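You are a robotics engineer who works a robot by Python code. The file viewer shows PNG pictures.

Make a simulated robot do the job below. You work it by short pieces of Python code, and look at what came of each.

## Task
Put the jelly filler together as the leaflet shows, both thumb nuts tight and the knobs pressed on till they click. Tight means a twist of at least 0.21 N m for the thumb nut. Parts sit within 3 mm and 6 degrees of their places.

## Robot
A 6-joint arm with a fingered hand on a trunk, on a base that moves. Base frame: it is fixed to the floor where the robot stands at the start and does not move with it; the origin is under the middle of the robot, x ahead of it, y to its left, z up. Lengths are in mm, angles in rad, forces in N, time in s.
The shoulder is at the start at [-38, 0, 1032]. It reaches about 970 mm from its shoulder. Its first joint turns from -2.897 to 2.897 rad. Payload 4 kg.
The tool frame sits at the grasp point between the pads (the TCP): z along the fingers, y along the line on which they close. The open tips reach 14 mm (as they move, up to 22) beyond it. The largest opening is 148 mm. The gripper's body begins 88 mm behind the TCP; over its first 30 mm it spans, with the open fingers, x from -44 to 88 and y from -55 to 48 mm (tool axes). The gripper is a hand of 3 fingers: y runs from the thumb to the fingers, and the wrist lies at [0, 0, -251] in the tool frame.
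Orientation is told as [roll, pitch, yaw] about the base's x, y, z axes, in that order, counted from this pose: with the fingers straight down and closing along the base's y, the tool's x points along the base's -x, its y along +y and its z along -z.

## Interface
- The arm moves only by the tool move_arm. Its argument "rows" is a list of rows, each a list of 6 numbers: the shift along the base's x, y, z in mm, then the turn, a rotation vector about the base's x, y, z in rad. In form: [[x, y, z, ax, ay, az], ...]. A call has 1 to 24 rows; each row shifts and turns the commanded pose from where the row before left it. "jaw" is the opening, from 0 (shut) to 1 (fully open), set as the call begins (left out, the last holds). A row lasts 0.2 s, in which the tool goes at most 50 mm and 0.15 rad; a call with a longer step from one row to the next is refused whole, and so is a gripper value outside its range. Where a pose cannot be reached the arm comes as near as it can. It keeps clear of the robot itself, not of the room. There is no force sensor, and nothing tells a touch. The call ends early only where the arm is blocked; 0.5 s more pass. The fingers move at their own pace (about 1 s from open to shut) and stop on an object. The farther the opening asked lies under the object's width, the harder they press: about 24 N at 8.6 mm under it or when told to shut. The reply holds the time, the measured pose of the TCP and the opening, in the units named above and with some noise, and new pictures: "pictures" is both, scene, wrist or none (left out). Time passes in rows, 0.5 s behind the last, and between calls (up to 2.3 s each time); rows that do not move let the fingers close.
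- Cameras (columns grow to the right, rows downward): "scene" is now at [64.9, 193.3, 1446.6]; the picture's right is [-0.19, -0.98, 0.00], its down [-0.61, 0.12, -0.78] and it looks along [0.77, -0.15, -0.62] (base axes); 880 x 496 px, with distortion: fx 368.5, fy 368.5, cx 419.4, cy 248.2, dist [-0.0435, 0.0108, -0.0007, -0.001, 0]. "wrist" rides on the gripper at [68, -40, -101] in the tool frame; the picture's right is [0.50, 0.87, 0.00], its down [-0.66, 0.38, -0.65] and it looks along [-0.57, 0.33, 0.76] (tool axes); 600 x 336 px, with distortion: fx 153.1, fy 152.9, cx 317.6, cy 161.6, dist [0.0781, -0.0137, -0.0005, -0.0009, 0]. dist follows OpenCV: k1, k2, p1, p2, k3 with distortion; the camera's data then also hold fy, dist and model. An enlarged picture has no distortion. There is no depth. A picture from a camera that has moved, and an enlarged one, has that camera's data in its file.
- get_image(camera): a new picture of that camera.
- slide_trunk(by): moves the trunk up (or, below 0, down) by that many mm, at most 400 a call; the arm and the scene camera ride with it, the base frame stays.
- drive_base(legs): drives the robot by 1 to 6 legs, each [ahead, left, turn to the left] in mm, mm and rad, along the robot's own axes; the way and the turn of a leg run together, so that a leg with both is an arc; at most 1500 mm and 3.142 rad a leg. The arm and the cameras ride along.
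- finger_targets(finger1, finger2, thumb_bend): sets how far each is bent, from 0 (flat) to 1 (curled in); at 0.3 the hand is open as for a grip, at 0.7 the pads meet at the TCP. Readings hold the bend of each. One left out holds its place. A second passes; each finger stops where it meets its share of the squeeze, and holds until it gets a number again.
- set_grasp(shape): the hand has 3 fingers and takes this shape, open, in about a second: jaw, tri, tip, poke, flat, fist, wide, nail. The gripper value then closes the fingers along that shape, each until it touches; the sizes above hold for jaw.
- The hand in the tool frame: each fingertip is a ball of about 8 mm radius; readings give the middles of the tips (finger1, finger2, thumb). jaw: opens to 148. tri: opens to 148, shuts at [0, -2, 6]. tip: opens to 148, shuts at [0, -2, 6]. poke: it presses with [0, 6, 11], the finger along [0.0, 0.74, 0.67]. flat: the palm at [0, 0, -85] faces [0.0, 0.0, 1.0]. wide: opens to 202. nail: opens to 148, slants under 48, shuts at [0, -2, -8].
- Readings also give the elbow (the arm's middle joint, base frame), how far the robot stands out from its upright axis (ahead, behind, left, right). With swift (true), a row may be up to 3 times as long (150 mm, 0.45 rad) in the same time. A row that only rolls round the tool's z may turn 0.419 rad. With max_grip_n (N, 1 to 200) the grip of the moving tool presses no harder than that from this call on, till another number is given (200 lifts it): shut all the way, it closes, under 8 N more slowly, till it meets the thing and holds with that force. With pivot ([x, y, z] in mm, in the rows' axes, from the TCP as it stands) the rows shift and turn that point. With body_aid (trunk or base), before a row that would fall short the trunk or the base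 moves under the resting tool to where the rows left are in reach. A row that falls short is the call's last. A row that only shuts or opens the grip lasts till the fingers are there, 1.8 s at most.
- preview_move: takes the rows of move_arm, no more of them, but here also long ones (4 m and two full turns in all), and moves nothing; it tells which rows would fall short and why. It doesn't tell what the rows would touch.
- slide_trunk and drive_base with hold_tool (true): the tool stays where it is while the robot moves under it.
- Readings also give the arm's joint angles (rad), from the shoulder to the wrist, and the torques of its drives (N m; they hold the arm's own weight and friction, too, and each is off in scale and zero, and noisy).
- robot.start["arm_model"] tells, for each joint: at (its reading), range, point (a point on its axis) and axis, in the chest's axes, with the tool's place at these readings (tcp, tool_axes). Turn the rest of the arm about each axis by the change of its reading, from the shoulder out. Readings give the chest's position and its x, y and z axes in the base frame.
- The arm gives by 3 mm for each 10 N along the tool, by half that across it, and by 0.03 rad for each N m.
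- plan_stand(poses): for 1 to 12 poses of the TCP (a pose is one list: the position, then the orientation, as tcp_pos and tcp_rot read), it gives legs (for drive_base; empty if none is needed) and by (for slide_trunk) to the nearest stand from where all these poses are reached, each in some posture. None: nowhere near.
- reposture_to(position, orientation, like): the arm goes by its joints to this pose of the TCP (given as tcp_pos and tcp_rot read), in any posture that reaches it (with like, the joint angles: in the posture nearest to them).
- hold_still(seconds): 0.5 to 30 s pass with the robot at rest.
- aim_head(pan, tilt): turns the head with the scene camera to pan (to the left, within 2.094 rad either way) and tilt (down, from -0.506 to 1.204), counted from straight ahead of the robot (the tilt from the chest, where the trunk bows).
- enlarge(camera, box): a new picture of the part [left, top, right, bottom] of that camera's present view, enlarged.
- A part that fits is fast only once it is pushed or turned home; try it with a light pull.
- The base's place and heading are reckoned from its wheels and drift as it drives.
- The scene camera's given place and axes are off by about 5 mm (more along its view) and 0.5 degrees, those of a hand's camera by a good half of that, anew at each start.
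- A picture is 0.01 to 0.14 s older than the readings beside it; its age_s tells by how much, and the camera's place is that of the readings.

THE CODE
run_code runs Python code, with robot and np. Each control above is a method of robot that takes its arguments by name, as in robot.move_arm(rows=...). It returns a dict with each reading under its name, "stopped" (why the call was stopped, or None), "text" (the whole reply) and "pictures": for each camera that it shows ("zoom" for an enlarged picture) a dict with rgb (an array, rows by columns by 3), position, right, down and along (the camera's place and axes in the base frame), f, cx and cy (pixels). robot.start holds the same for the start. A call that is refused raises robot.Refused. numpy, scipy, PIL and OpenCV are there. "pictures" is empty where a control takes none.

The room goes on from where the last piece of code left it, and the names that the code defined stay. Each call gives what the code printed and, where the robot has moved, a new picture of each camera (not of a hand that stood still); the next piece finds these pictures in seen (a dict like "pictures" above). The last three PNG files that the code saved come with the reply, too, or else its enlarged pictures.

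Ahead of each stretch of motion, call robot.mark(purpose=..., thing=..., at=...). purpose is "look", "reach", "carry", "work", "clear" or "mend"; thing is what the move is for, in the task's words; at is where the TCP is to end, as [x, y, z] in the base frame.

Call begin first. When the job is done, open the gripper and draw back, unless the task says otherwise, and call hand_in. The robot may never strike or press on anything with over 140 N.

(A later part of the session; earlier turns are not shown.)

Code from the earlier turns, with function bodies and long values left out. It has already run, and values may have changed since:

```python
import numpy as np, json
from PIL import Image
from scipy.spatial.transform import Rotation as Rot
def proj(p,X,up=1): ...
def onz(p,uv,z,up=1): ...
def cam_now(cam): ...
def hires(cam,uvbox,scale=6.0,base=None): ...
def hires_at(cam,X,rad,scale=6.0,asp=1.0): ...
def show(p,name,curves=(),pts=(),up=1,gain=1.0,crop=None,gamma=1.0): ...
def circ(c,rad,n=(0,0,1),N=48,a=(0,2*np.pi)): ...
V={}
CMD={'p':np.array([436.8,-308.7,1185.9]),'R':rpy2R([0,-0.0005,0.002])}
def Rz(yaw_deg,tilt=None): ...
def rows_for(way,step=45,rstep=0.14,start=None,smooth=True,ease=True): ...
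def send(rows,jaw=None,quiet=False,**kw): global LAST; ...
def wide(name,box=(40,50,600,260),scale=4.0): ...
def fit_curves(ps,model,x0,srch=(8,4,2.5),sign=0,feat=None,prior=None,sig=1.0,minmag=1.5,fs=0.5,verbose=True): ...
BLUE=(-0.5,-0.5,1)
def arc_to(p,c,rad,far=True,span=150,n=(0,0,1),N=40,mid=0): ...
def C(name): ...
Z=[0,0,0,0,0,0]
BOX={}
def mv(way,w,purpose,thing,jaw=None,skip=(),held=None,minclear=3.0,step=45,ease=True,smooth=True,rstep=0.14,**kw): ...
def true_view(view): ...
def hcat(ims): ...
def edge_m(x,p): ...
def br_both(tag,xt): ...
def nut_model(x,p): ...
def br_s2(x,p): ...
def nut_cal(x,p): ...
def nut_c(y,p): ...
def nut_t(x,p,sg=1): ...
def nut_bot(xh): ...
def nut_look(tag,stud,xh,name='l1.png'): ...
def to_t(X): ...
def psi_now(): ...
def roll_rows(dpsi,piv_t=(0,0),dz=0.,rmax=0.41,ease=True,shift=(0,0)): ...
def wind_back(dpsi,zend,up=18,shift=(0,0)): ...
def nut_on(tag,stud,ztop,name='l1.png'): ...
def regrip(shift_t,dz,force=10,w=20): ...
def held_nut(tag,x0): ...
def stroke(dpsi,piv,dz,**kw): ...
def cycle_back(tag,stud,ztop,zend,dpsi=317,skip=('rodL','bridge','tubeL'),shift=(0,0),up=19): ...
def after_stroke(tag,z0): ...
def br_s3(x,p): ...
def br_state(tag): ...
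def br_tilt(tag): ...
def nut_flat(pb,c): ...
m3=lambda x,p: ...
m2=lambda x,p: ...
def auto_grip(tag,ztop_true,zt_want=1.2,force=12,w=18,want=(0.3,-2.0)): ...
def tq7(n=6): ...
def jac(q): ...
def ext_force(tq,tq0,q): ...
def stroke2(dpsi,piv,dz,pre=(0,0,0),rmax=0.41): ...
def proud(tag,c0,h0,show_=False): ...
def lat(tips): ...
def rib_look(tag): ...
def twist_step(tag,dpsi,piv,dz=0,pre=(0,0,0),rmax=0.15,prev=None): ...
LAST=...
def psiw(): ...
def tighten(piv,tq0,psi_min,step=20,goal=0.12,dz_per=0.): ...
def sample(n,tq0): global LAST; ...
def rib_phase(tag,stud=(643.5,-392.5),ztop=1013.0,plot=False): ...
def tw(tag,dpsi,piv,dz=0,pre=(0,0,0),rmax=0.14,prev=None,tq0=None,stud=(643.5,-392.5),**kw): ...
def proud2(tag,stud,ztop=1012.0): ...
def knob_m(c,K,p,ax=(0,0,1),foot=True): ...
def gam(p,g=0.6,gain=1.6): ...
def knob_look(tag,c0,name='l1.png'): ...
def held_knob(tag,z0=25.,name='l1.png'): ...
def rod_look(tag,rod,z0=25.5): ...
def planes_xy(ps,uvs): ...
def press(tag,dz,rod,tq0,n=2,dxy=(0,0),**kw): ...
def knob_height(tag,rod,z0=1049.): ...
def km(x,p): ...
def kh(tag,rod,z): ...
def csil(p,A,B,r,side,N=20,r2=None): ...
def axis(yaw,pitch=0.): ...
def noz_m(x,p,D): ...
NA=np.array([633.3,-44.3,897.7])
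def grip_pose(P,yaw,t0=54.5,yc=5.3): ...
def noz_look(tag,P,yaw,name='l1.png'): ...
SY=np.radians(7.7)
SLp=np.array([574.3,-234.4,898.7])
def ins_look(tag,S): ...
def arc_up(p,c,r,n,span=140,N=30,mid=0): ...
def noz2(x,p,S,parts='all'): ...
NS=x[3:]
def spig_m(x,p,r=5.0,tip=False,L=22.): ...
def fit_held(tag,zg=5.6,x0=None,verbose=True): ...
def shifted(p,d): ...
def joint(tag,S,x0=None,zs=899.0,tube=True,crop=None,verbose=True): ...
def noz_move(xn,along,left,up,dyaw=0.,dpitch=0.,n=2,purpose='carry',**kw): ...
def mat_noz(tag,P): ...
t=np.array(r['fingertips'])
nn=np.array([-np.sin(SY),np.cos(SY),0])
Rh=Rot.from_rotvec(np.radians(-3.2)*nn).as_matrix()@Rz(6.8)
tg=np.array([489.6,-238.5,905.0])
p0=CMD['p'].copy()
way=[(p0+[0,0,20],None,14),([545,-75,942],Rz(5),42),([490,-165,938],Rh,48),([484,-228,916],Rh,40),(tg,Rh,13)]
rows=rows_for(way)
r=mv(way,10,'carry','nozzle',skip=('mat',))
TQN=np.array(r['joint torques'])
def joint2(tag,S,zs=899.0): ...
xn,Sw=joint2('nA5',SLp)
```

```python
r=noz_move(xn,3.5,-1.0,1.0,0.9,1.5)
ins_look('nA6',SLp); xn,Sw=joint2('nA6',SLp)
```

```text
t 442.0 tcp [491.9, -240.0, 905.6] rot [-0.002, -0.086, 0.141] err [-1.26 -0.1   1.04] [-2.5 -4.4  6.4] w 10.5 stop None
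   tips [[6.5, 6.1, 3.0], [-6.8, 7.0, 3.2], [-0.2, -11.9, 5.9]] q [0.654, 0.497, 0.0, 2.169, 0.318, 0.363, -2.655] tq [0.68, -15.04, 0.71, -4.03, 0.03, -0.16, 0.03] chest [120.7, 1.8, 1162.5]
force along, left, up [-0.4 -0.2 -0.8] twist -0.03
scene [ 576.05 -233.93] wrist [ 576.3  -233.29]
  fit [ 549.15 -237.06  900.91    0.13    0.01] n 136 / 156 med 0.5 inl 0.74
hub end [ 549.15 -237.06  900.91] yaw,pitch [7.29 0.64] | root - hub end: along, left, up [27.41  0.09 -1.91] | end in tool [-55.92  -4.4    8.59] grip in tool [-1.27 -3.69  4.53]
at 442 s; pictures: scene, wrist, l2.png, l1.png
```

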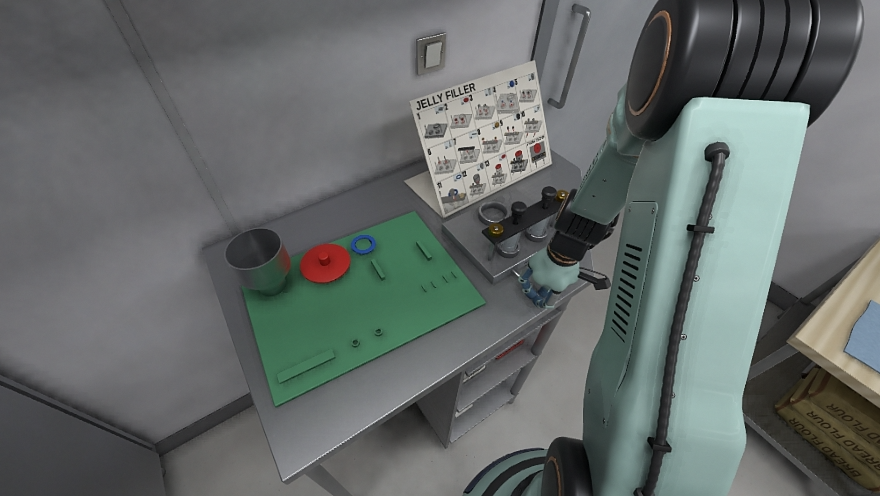

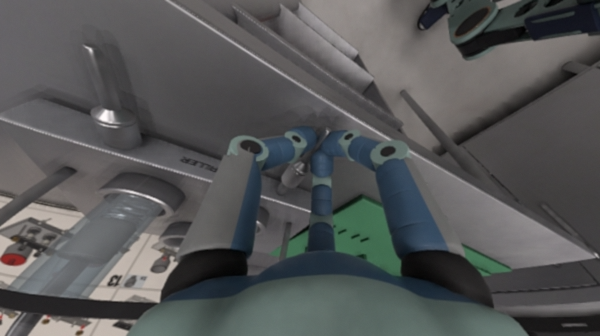

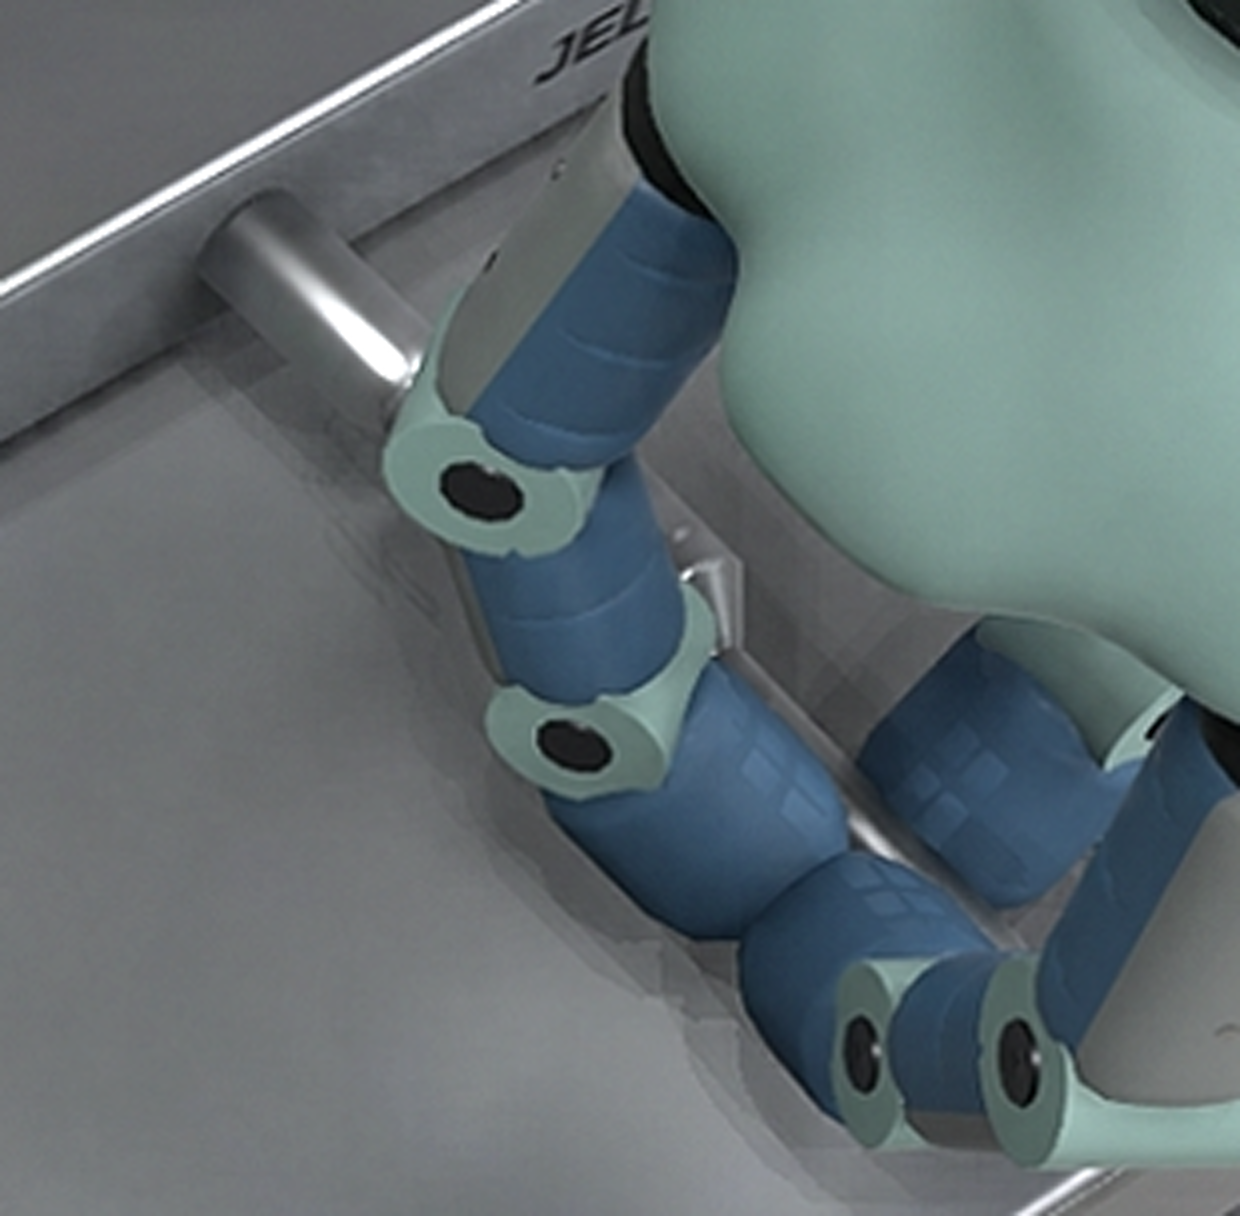

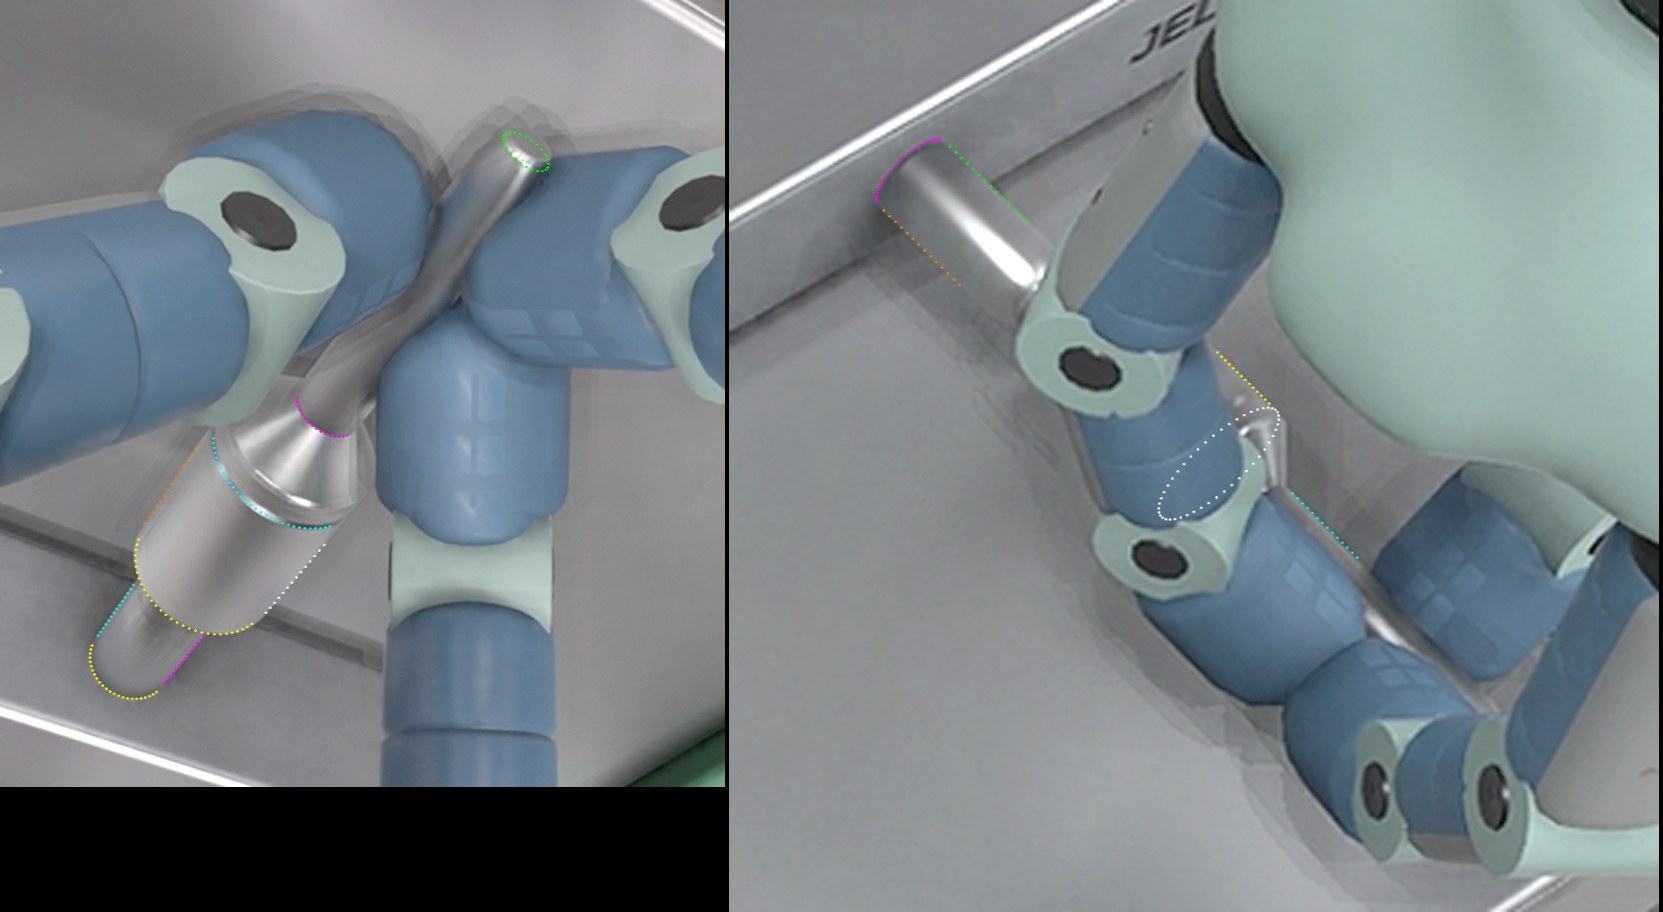

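```python
a=axis(SY)
rows=[list(np.r_[a*2.5+[0,0,-1.0],0,0,0]),list(np.r_[a*4,0,0,0]),list(np.r_[a*4,0,0,0]),list(np.r_[a*4,0,0,0])]
robot.mark(purpose='work',thing='nozzle',at=list(map(float,CMD['p']+a*14.5)))
r=send(rows,pictures='none'); print(ext_force(r['joint torques'],TQN,r['joint angles']).round(1))
ins_look('nA7',SLp); xh,pw=fit_held('nA7')
```

```text
t 443.3 tcp [509.0, -239.5, 904.4] rot [-0.003, -0.085, 0.14] err [ 1.47 -1.54  0.84] [-3.6 -3.5  5.3] w 11.0 stop None
   tips [[6.5, 6.1, 3.0], [-6.8, 7.0, 3.2], [-0.2, -11.9, 5.9]] q [0.628, 0.513, 0.0, 2.131, 0.293, 0.38, -2.602] tq [1.02, -14.66, 0.62, -3.96, 0.04, -0.19, 0.06] chest [121.0, 1.8, 1162.5]
[-0.3  0.  -0.1  0. ]
  fit [ 564.31 -236.16  899.48    0.12   -0.02] n 102 / 128 med 0.64 inl 0.7
hub end [ 564.31 -236.16  899.48] yaw,pitch [ 7.02 -1.05] end in tool [-54.98  -4.55   9.2 ] grip in tool [-0.48 -3.64  3.54]
at 443 s; pictures: scene, wrist, l1.png, l2.png
```

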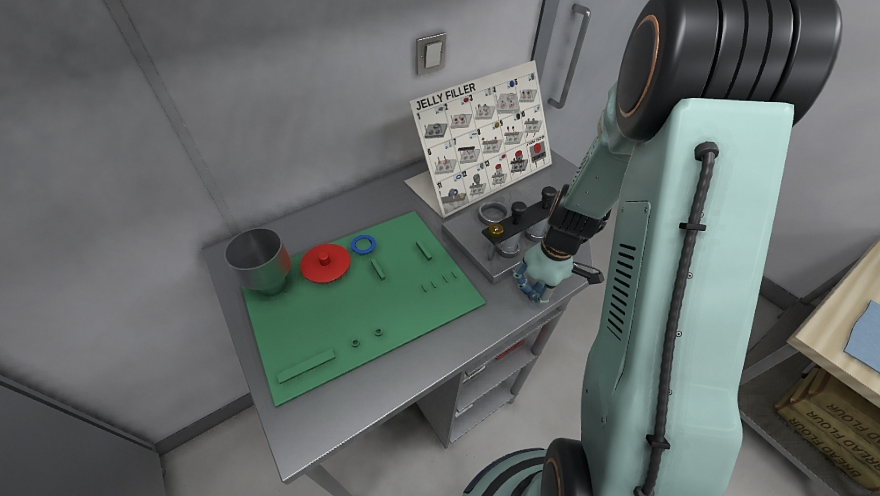

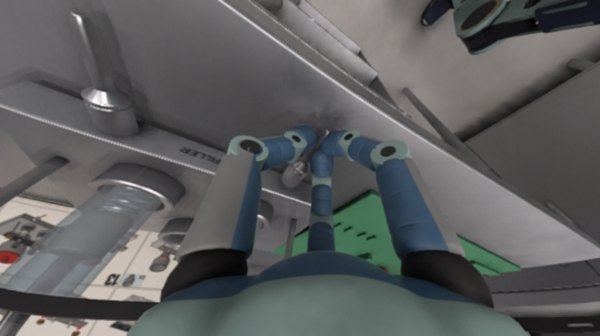

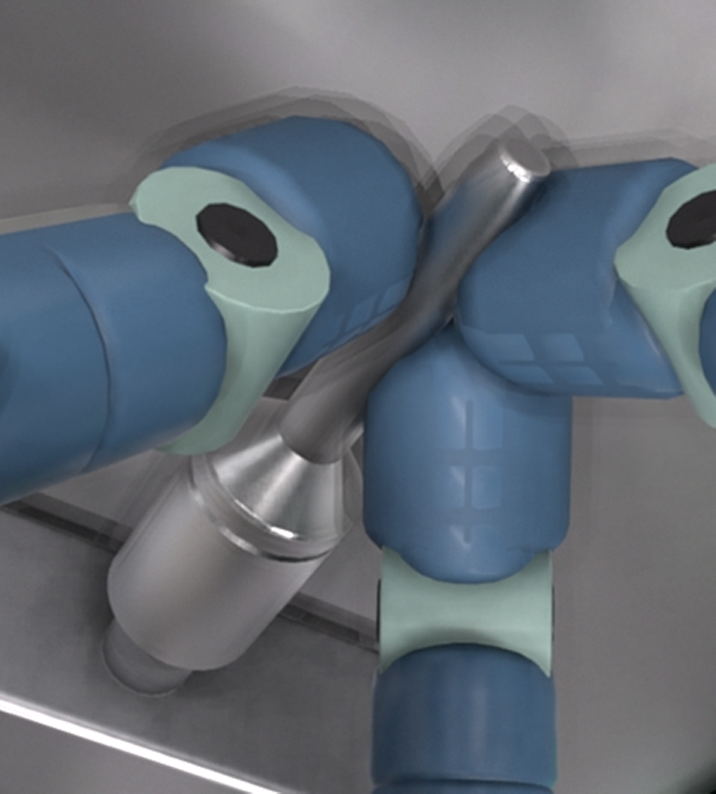

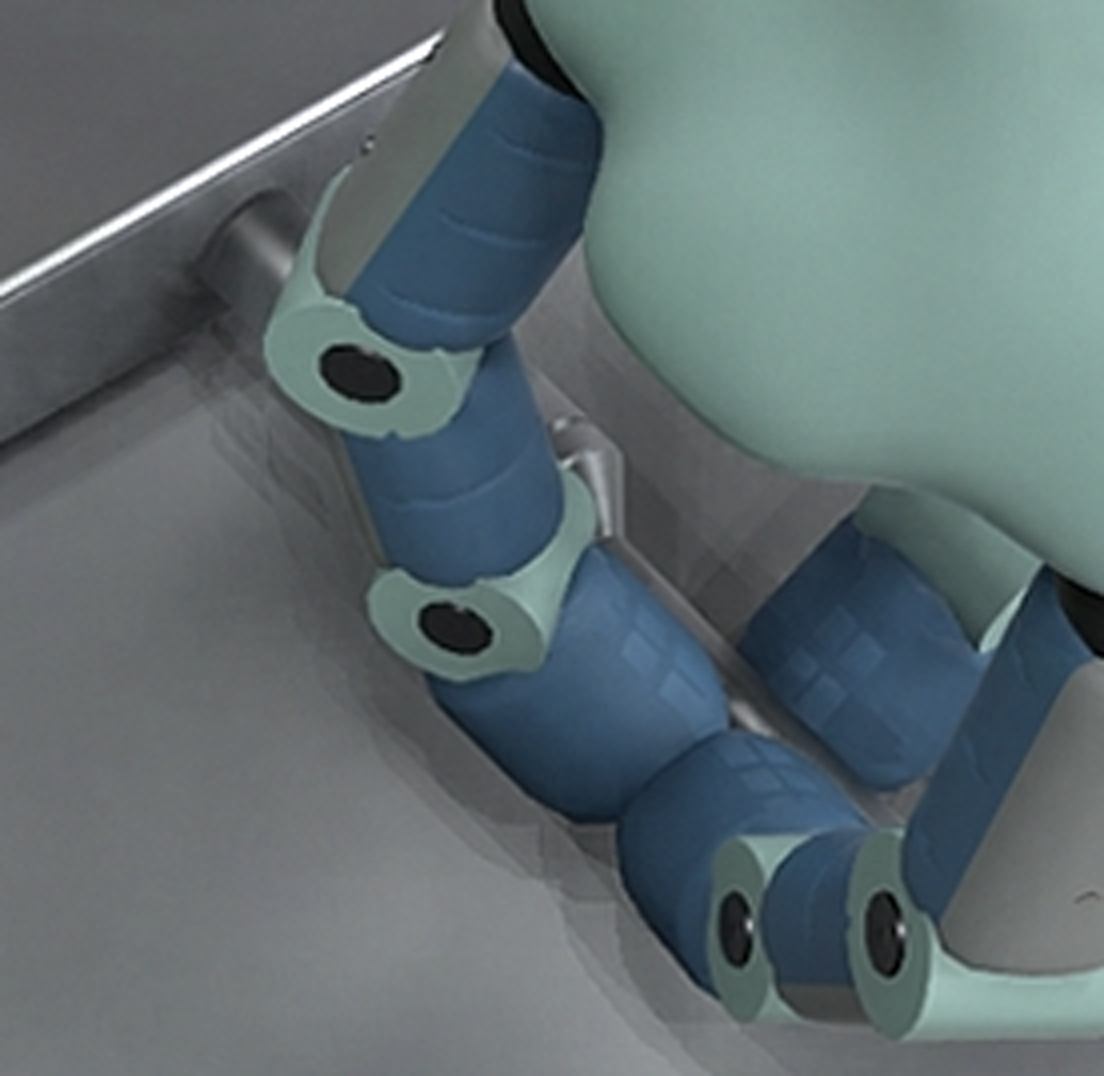

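```python
r=noz_move(xn,12,0,0,n=3,purpose='work')
ins_look('nL9',SLp)
```

```text
t 444.4 tcp [519.1, -238.1, 905.2] rot [-0.003, -0.085, 0.14] err [-0.32 -1.75  1.64] [-3.6 -3.5  5.3] w 11.0 stop None
   tips [[6.5, 6.1, 3.0], [-6.8, 7.0, 3.2], [-0.2, -11.9, 5.9]] q [0.611, 0.525, 0.0, 2.101, 0.278, 0.394, -2.569] tq [0.56, -14.82, 0.46, -4.79, -0.02, -0.01, 0.02] chest [120.9, 1.9, 1162.5]
force along, left, up [-0.4 -0.7 -2.3] twist -0.05
at 444 s; pictures: scene, wrist, l1.png, l2.png
```

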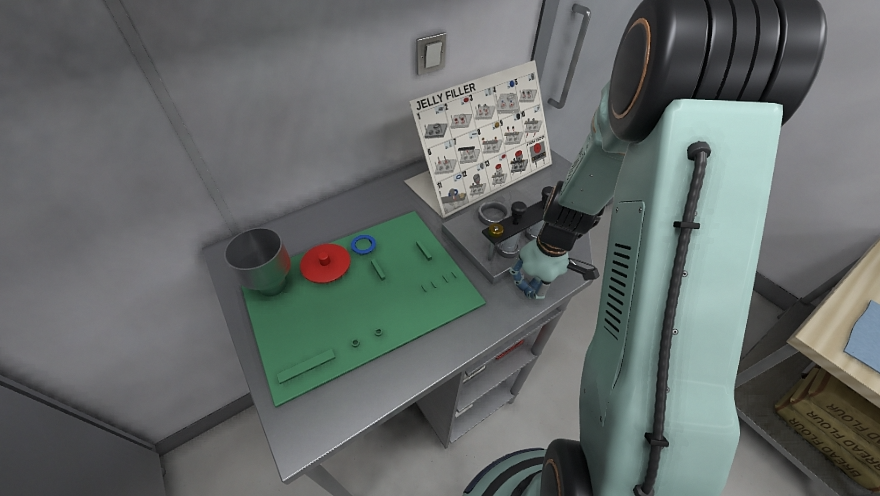

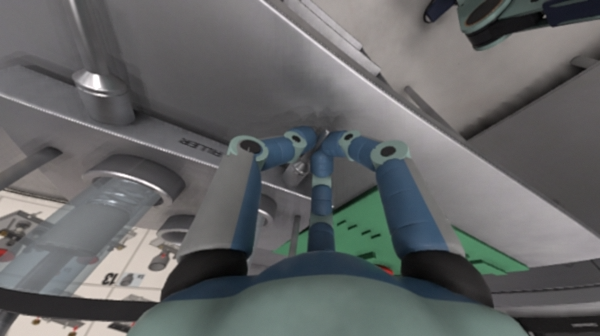

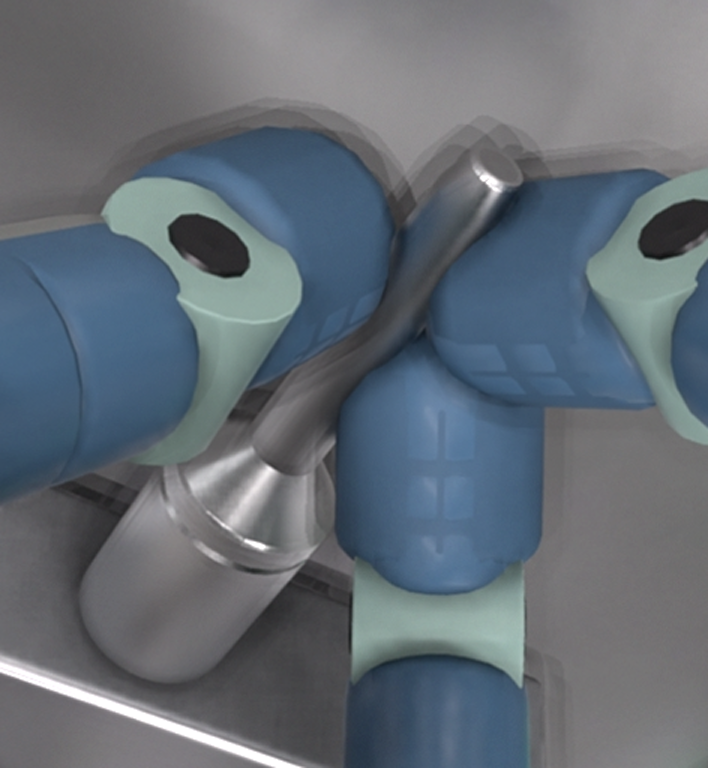

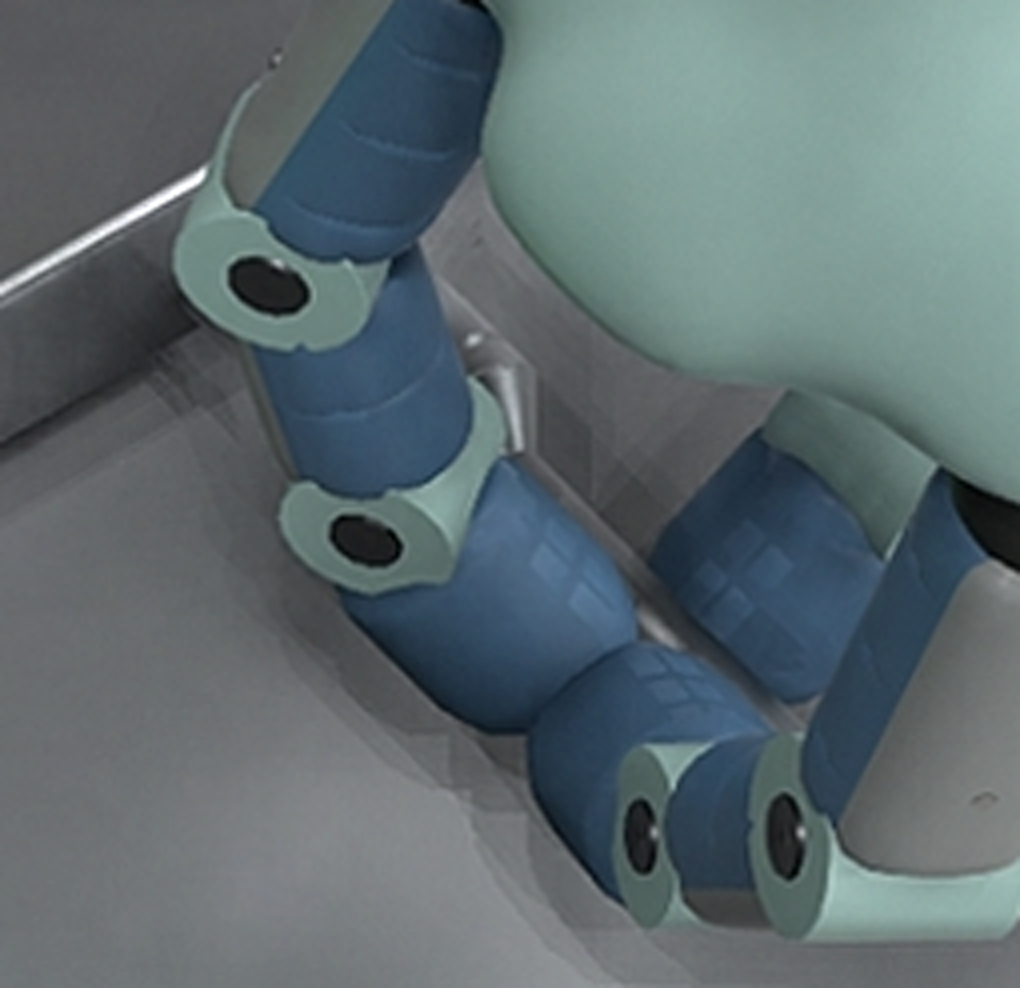

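```python
r=noz_move(xn,4.5,0,0,n=2,purpose='work')
ins_look('nL10',SLp)
```

```text
t 445.2 tcp [521.2, -238.1, 904.2] rot [-0.001, -0.085, 0.138] err [-2.68 -2.35  0.64] [-1.7 -3.2  3.5] w 10.9 stop None
   tips [[6.5, 6.1, 3.0], [-6.0, 5.9, 3.4], [-0.2, -11.9, 5.9]] q [0.606, 0.527, 0.0, 2.094, 0.271, 0.4, -2.557] tq [-1.09, -16.43, 0.53, -6.89, 0.41, -0.59, 0.09] chest [121.1, 1.9, 1163.6]
force along, left, up [-4.9 -1.  -4. ] twist 0.01
at 445 s; pictures: scene, wrist, l1.png, l2.png
```

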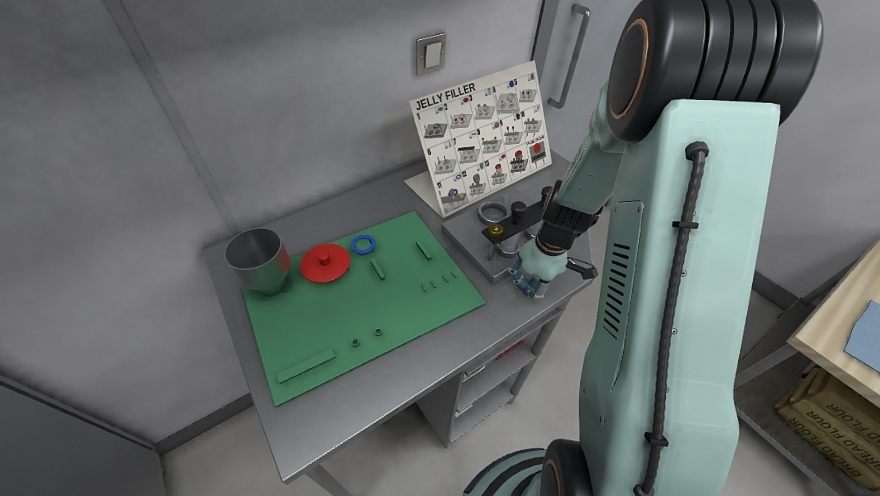

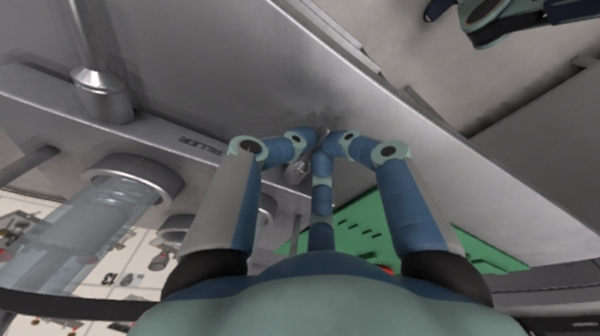

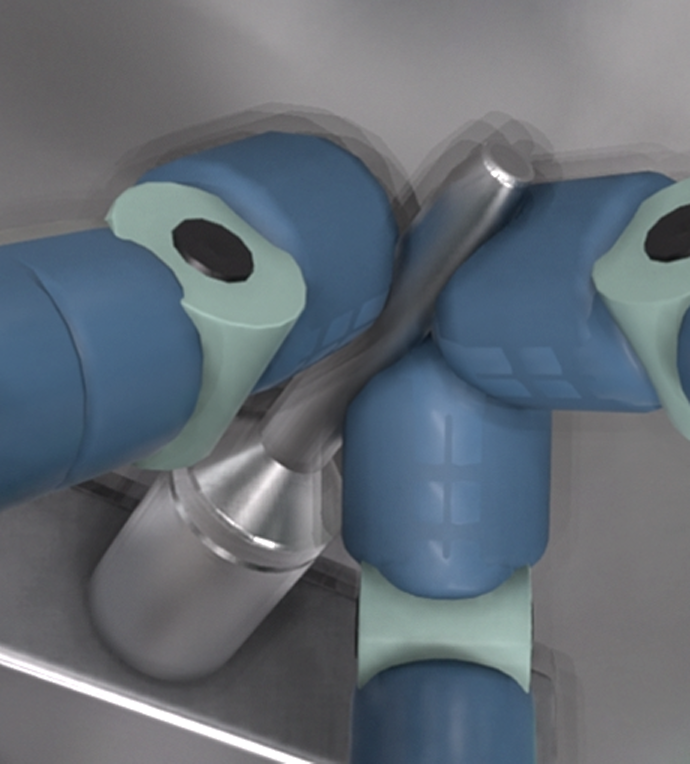

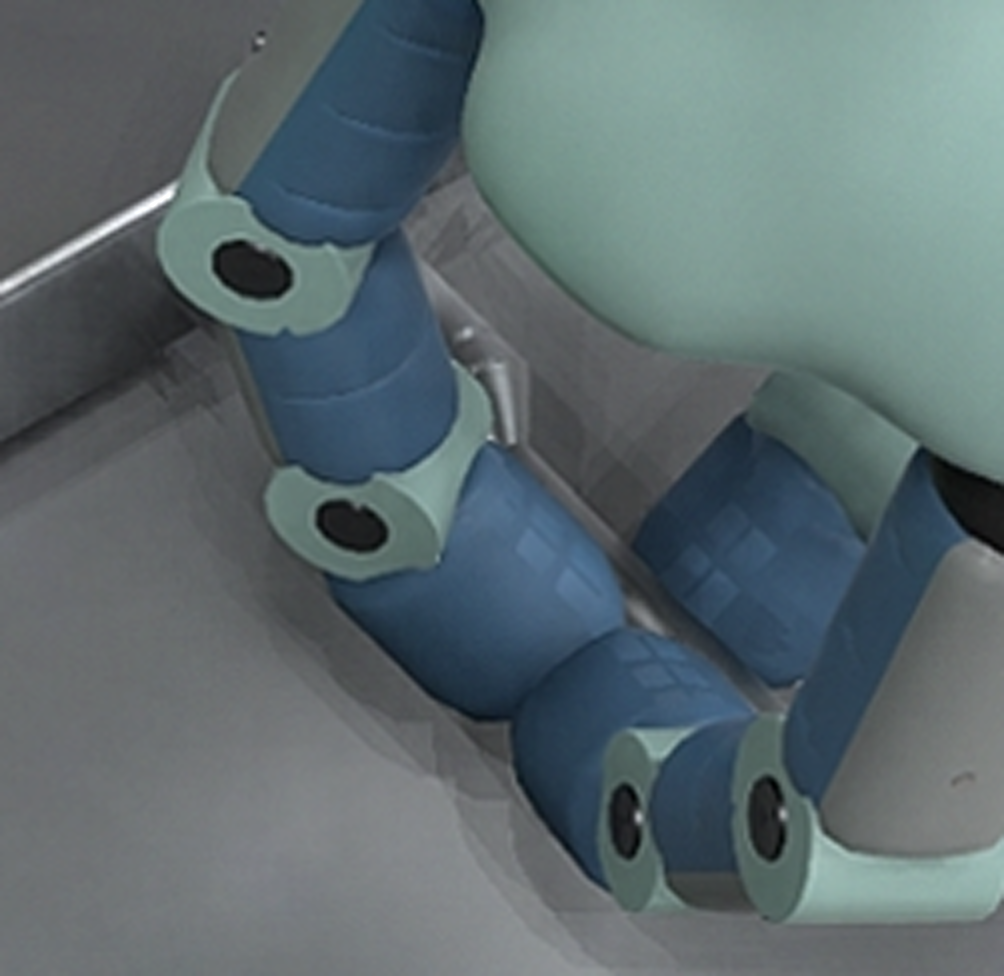

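```python
r=noz_move(xn,2.2,0,0.3,n=1,purpose='work')
ins_look('nL11',SLp)
```

```text
t 445.7 tcp [523.1, -236.7, 903.0] rot [-0.001, -0.083, 0.138] err [-2.96 -1.25 -0.86] [-1.9 -1.3  3.5] w 10.9 stop None
   tips [[6.5, 6.1, 3.0], [-6.0, 5.9, 3.4], [-0.1, -12.4, 5.2]] q [0.604, 0.532, 0.0, 2.089, 0.267, 0.401, -2.552] tq [-2.24, -16.57, 0.75, -7.75, 0.57, -1.05, 0.09] chest [120.7, 2.0, 1163.6]
force along, left, up [-7.7 -0.7 -2.6] twist 0.01
at 446 s; pictures: scene, wrist, l1.png, l2.png
```

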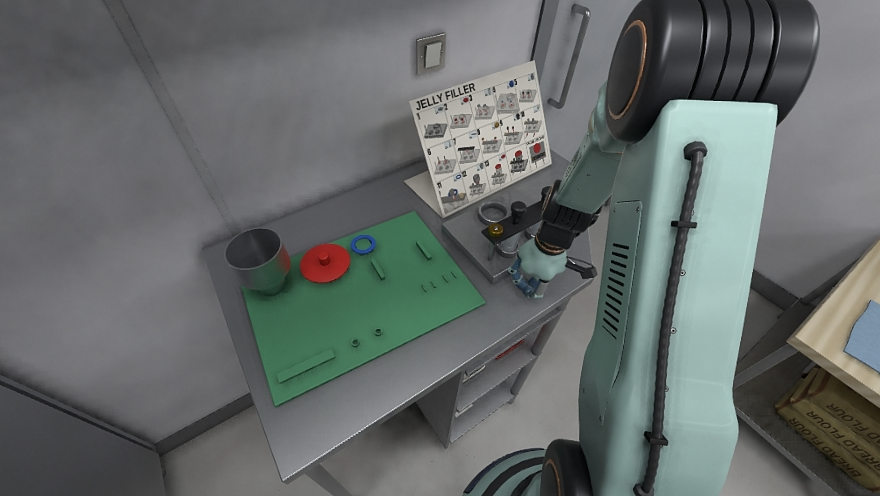

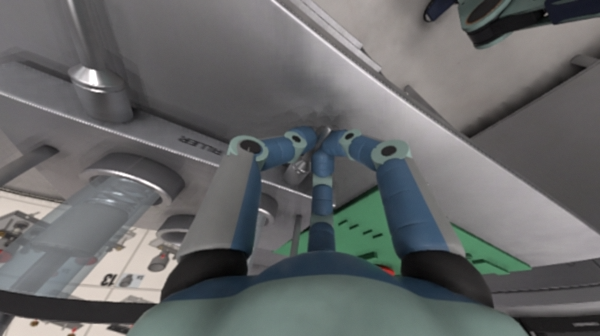

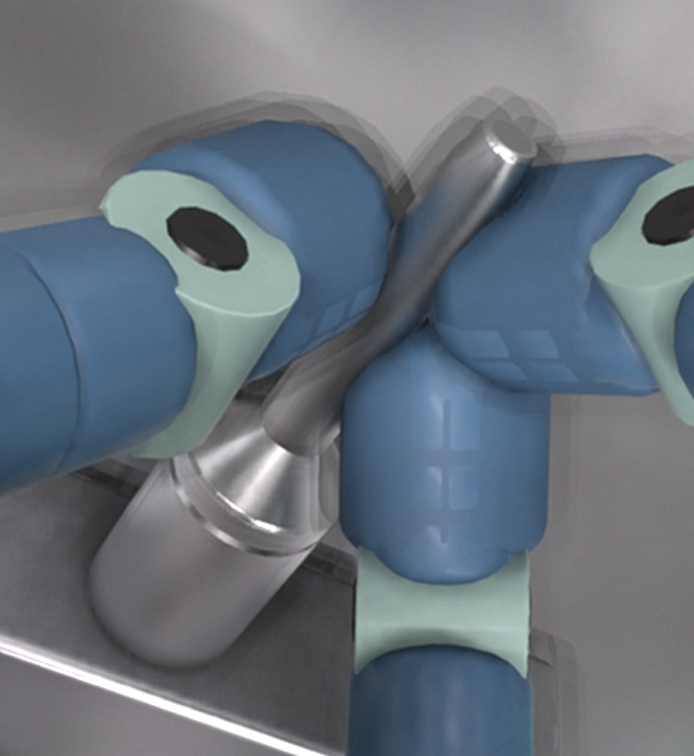

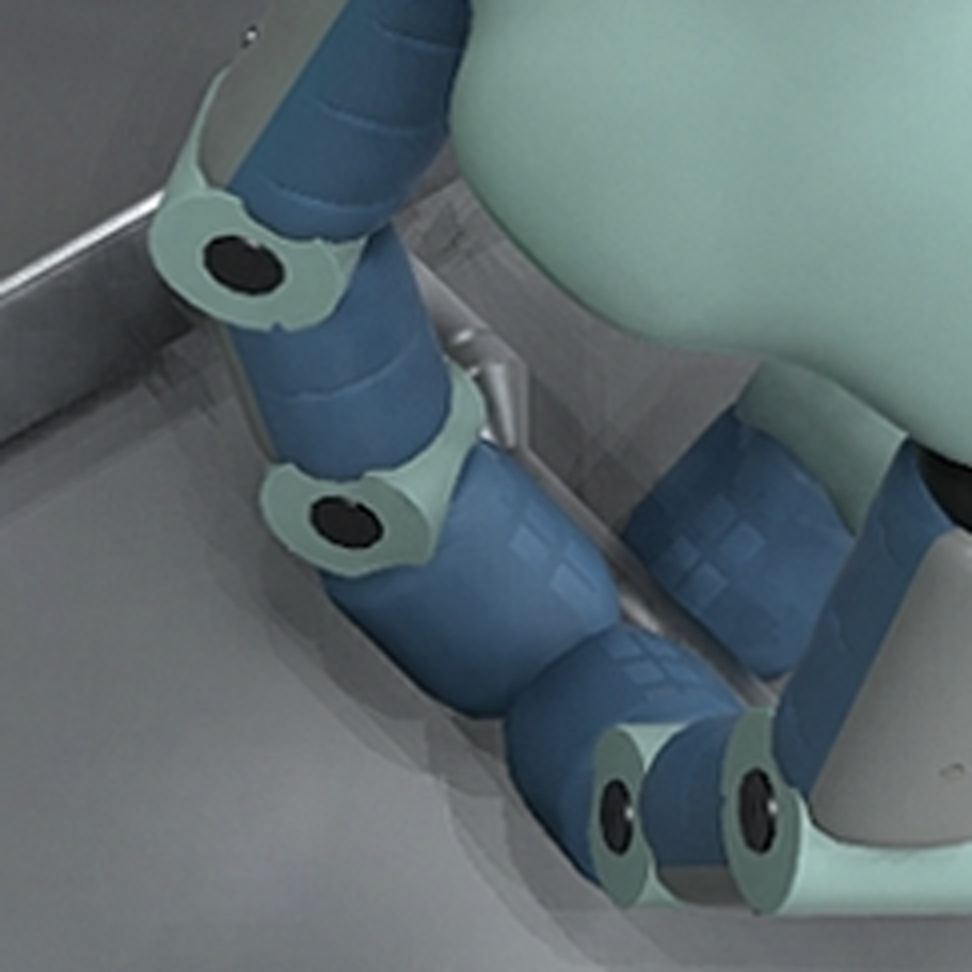

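```python
g=np.array([795.7,48.3,895.])
p=hires_at('scene',[g],48); V['gask1']=p
Image.fromarray(show(C('gask1'),None,up=1.5,gain=1.3)).save('l1.png')
r=robot.enlarge(camera='scene',box=[425,135,560,215]); pz=r['pictures']['zoom']; print(pz['rgb'].shape)
Image.fromarray(pz['rgb']).save('l2.png')
p=hires_at('scene',[np.array([777.7,274.1,950.]),np.array([778.5,146.7,900.])],80); V['hop1']=p
Image.fromarray(show(C('hop1'),None,up=1,gain=1.3)).save('l3.png')
```

```text
(497, 880, 3)
at 446 s; pictures: l1.png, l2.png, l3.png
```

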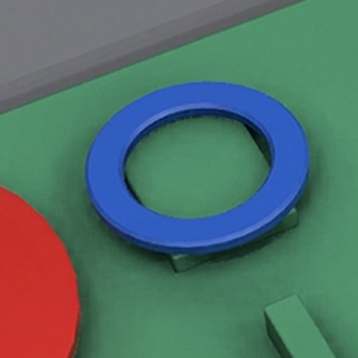

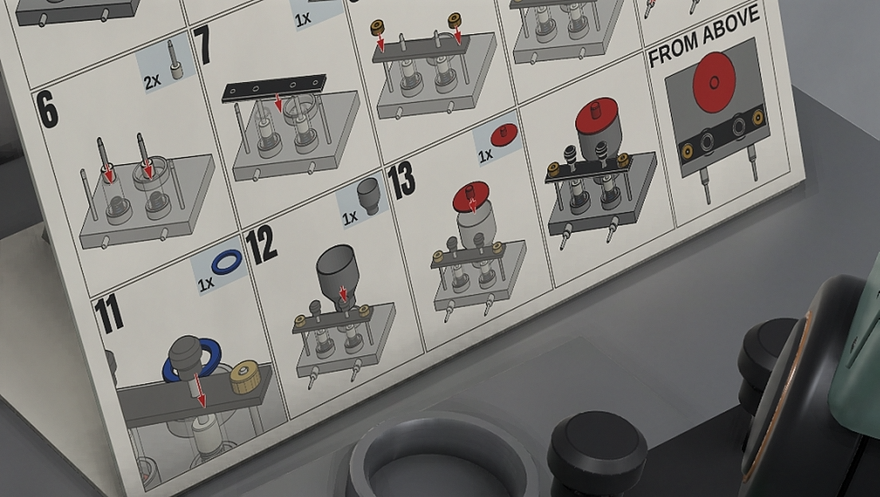

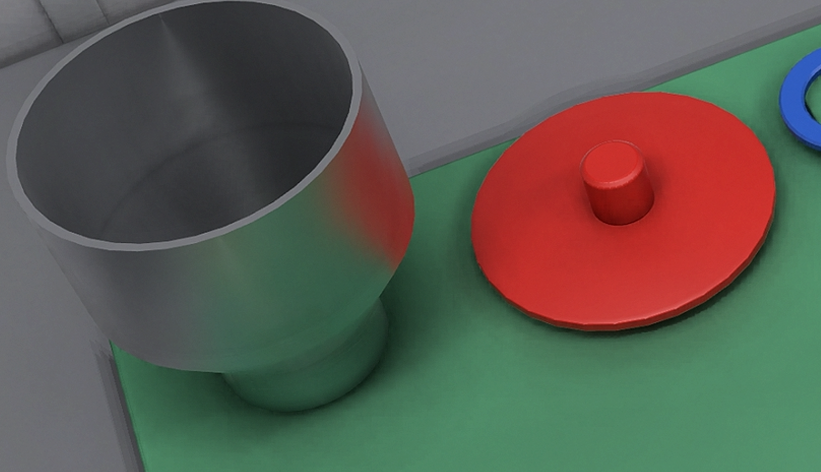

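```python
s=np.array([734,-281,922.])
p=hires_at('scene',[s],52); V['sockH1']=p
Image.fromarray(show(C('sockH1'),None,up=3,gain=1.5)).save('l1.png')
Image.fromarray(show(C('gask1'),None,up=3.5,gain=1.3)).save('l2.png')
```

```text
at 446 s; pictures: l1.png, l2.png
```

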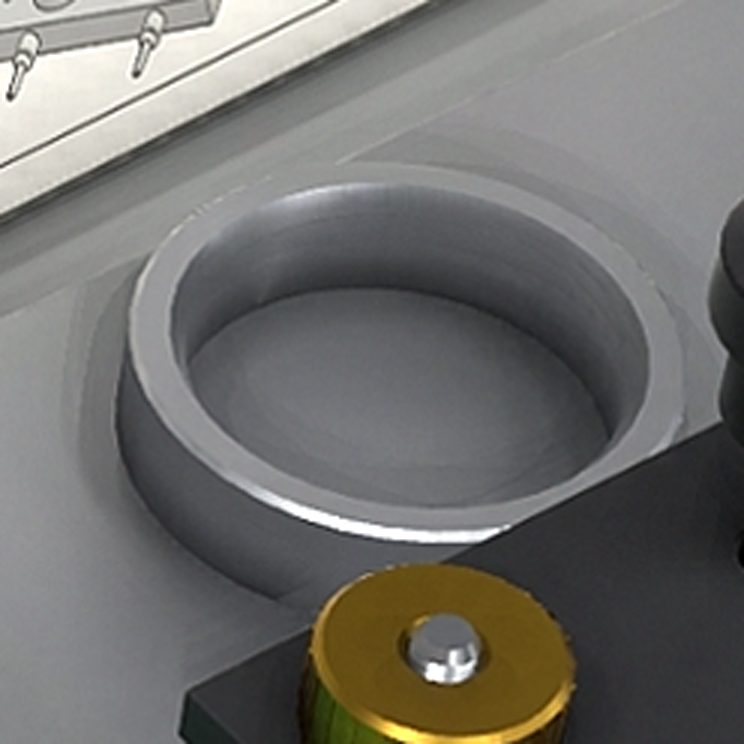

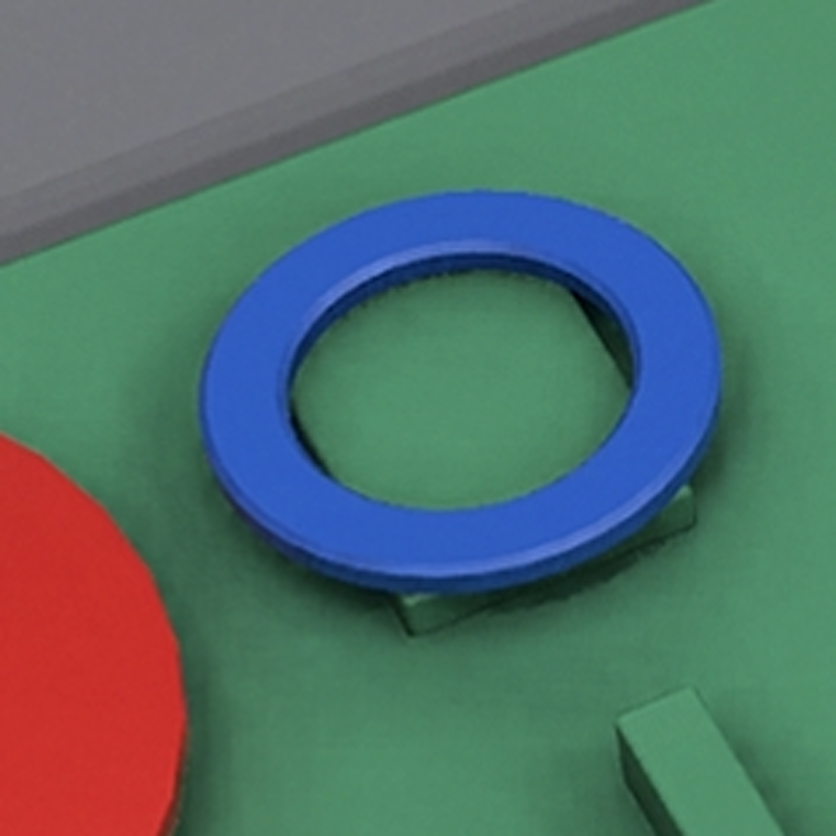

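```python
print(LAST['time_s'],LAST['tcp_pos'],CMD['p'])
ps=C('sockH1')
def msock(x,p):
    cx,cy,zt,Ri,Ro,zf=x
    return [(circ([cx,cy,zt],Ri,N=60),{}),
            (arc_to(p,[cx,cy,zf],Ri,far=True,span=110),{'closed':False}),
            (arc_to(p,[cx,cy,912.],Ro,far=False,span=60,mid=-50),{'closed':False}),
            (arc_to(p,[cx,cy,zt-1],Ro,far=False,span=50,mid=-85),{'closed':False})]
# first guess from pixel positions (picture shown at 3x)
for z in (928,930,932,934):
    pts=np.array([onz(ps,np.array(u)/3,z) for u in [(170,335),(380,183),(650,372),(440,508)]]); print(z,pts.round(1).tolist())
pts=np.array([onz(ps,np.array(u)/3,912.) for u in [(186,365),(260,303),(370,287),(500,322),(610,437)]]); print(pts.round(1))
def cfit(P):
    P=np.array(P)[:,:2]; A=np.c_[2*P,np.ones(len(P))]; s=np.linalg.lstsq(A,(P**2).sum(1),rcond=None)[0]; return s[:2],np.sqrt(s[2]+s[:2]@s[:2])
print(cfit(pts))
for z in (928,930,932,934): print(z,cfit([onz(ps,np.array(u)/3,z) for u in [(170,335),(380,183),(650,372),(440,508)]]))
print(cfit([onz(ps,np.array(u)/3,912.) for u in [(117,420),(140,490),(200,560),(270,596)]]))
```

```text
445.7 [523.1, -236.7, 903.0] [ 526.06 -235.45  903.86]
928 [[750.7, -252.8, 928.0], [765.1, -296.5, 928.0], [715.8, -309.2, 928.0], [705.4, -268.1, 928.0]]
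930 [[748.9, -251.4, 930.0], [763.4, -295.0, 930.0], [714.2, -307.7, 930.0], [703.8, -266.7, 930.0]]
932 [[747.2, -250.1, 932.0], [761.6, -293.6, 932.0], [712.6, -306.2, 932.0], [702.2, -265.3, 932.0]]
934 [[745.5, -248.7, 934.0], [759.8, -292.1, 934.0], [710.9, -304.6, 934.0], [700.6, -263.9, 934.0]]
[[ 758.2 -262.3  912. ]
 [ 764.8 -278.8  912. ]
 [ 761.  -295.   912. ]
 [ 746.8 -307.8  912. ]
 [ 720.1 -308.8  912. ]]
(array([ 733.36, -280.4 ]), np.float64(31.073486910325492))
928 (array([ 735.29, -282.26]), np.float64(33.169345494156474))
930 (array([ 733.6 , -280.81]), np.float64(33.06502314557716))
932 (array([ 731.91, -279.37]), np.float64(32.96070079696471))
934 (array([ 730.22, -277.93]), np.float64(32.85637844837903))
(array([ 733.62, -279.35]), np.float64(36.942465764370155))
at 446 s; pictures: none, as the robot has not moved
```

```python
def msock(x,p):
    cx,cy,zt,Ri,Ro,Rf=x
    return [(circ([cx,cy,zt],Ri,N=60),{}),
            (arc_to(p,[cx,cy,912.],Rf,far=True,span=120),{'closed':False}),
            (arc_to(p,[cx,cy,912.],Ro,far=False,span=50,mid=-55),{'closed':False})]
xs=fit_curves(ps,msock,[733.5,-280.6,930,33,37,31.1],srch=(3,2,1.5))
cur=[c[0] for c in msock(xs,ps)]+[circ([xs[0],xs[1],xs[2]],xs[4]+0.5,N=80)]
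Image.fromarray(show(ps,None,cur,up=3,gain=1.5)).save('l1.png')
pg=C('gask1')
def mgask(x,p):
    cx,cy,zt,Ro,Ri,th=x
    return [(arc_to(p,[cx,cy,zt-0.5],Ro,far=True,span=160),{'closed':False,'feat':BLUE}),
            (arc_to(p,[cx,cy,zt-th],Ro,far=False,span=160),{'closed':False,'feat':BLUE}),
            (arc_to(p,[cx,cy,zt-0.5],Ri,far=False,span=140),{'closed':False,'feat':BLUE}),
            (arc_to(p,[cx,cy,zt-th],Ri,far=True,span=100),{'closed':False,'feat':BLUE})]
xg=fit_curves(pg,mgask,[795.7,48.3,900,30,20,4],srch=(4,2.5,1.5),prior=lambda x:(x[2]-900)*50)
Image.fromarray(show(pg,None,[c[0] for c in mgask(xg,pg)],up=3.5,gain=1.3)).save('l2.png')
for u in [(410,636),(695,524)]: print('block foot',onz(pg,np.array(u)/3.5,888.5))
A=onz(pg,np.array((410,636))/3.5,888.5)
for h in (5,6,7,8,9): print(h,proj(pg,A+[0,0,h],3.5))
b=cam_now('scene'); print(b.keys())
pl=wide('scene') if 'wide' in globals() else None
```

```text
fit [ 733.71 -280.61  930.19   33.01   38.58   30.59] n 134 / 140 med 0.11 inl 0.99
  fit [796.49  47.54 900.    29.68  20.27   4.14] n 154 / 160 med 0.08 inl 0.99
block foot [770.95  63.65 888.5 ]
block foot [772.98  28.34 888.5 ]
5 [[405.89 608.92]]
6 [[404.82 603.23]]
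7 [[403.74 597.52]]
8 [[402.66 591.81]]
9 [[401.57 586.08]]
dict_keys(['position', 'right', 'down', 'along', 'f', 'cx', 'cy', 'fy', 'dist', 'model', 'age_s', 'rgb'])
at 446 s; pictures: l1.png, l2.png
```

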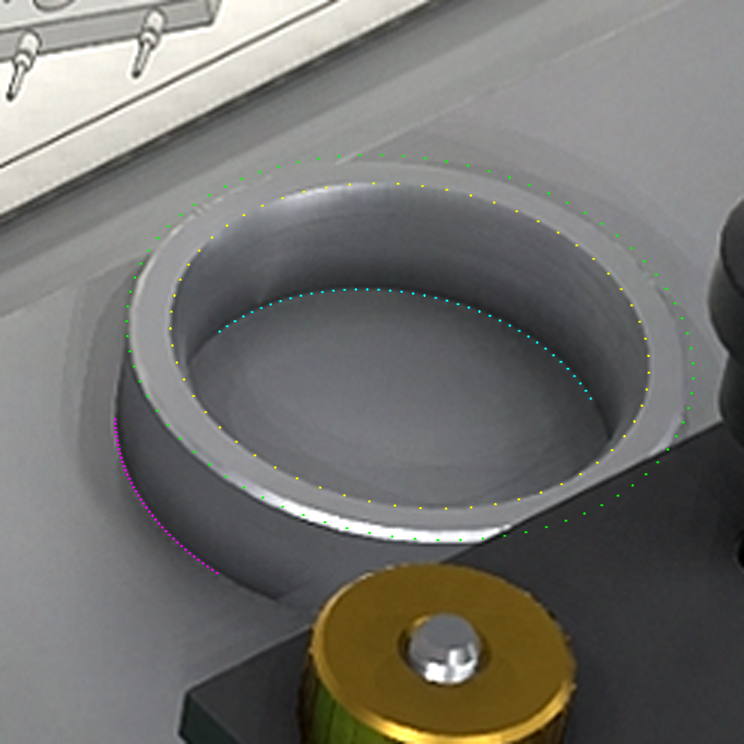

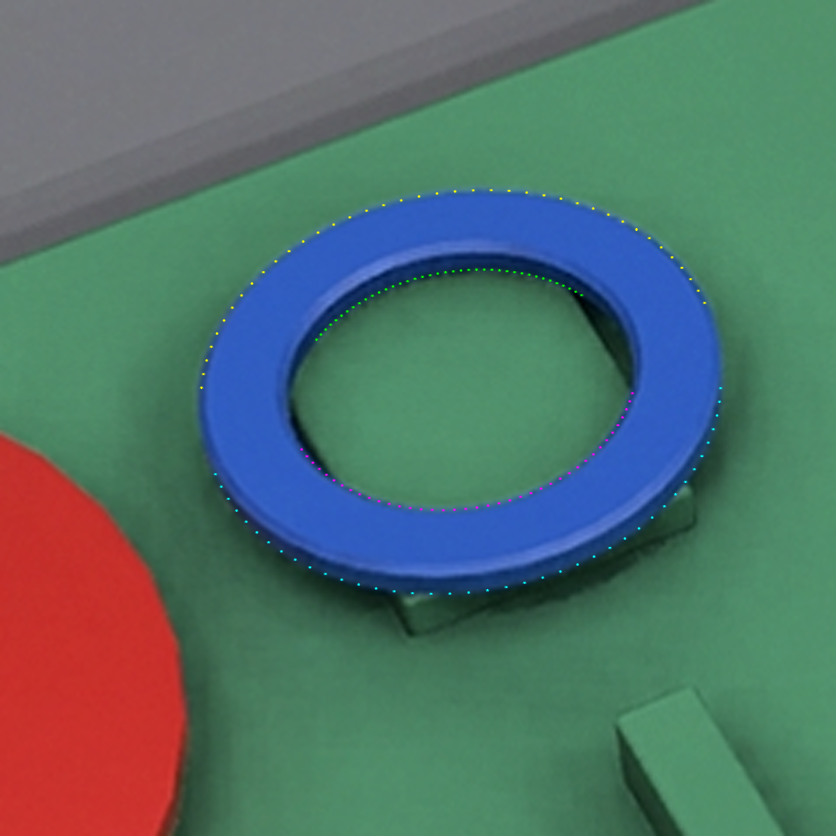

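```python
p=hires('scene',[395,50,570,230],4.0); p.update(tcp=np.array(LAST['tcp_pos']),rot=np.array(LAST['tcp_rot']),t=LAST['time_s'],tips=np.array(LAST['fingertips']),q=np.array(LAST['joint angles'])); V['leafW']=p
pl=C('leafW'); print(pl['rgb'].shape)
Image.fromarray(show(pl,None,up=1,gain=1.2)).save('l1.png')
```

```text
(720, 700, 3)
at 446 s; pictures: l1.png
```

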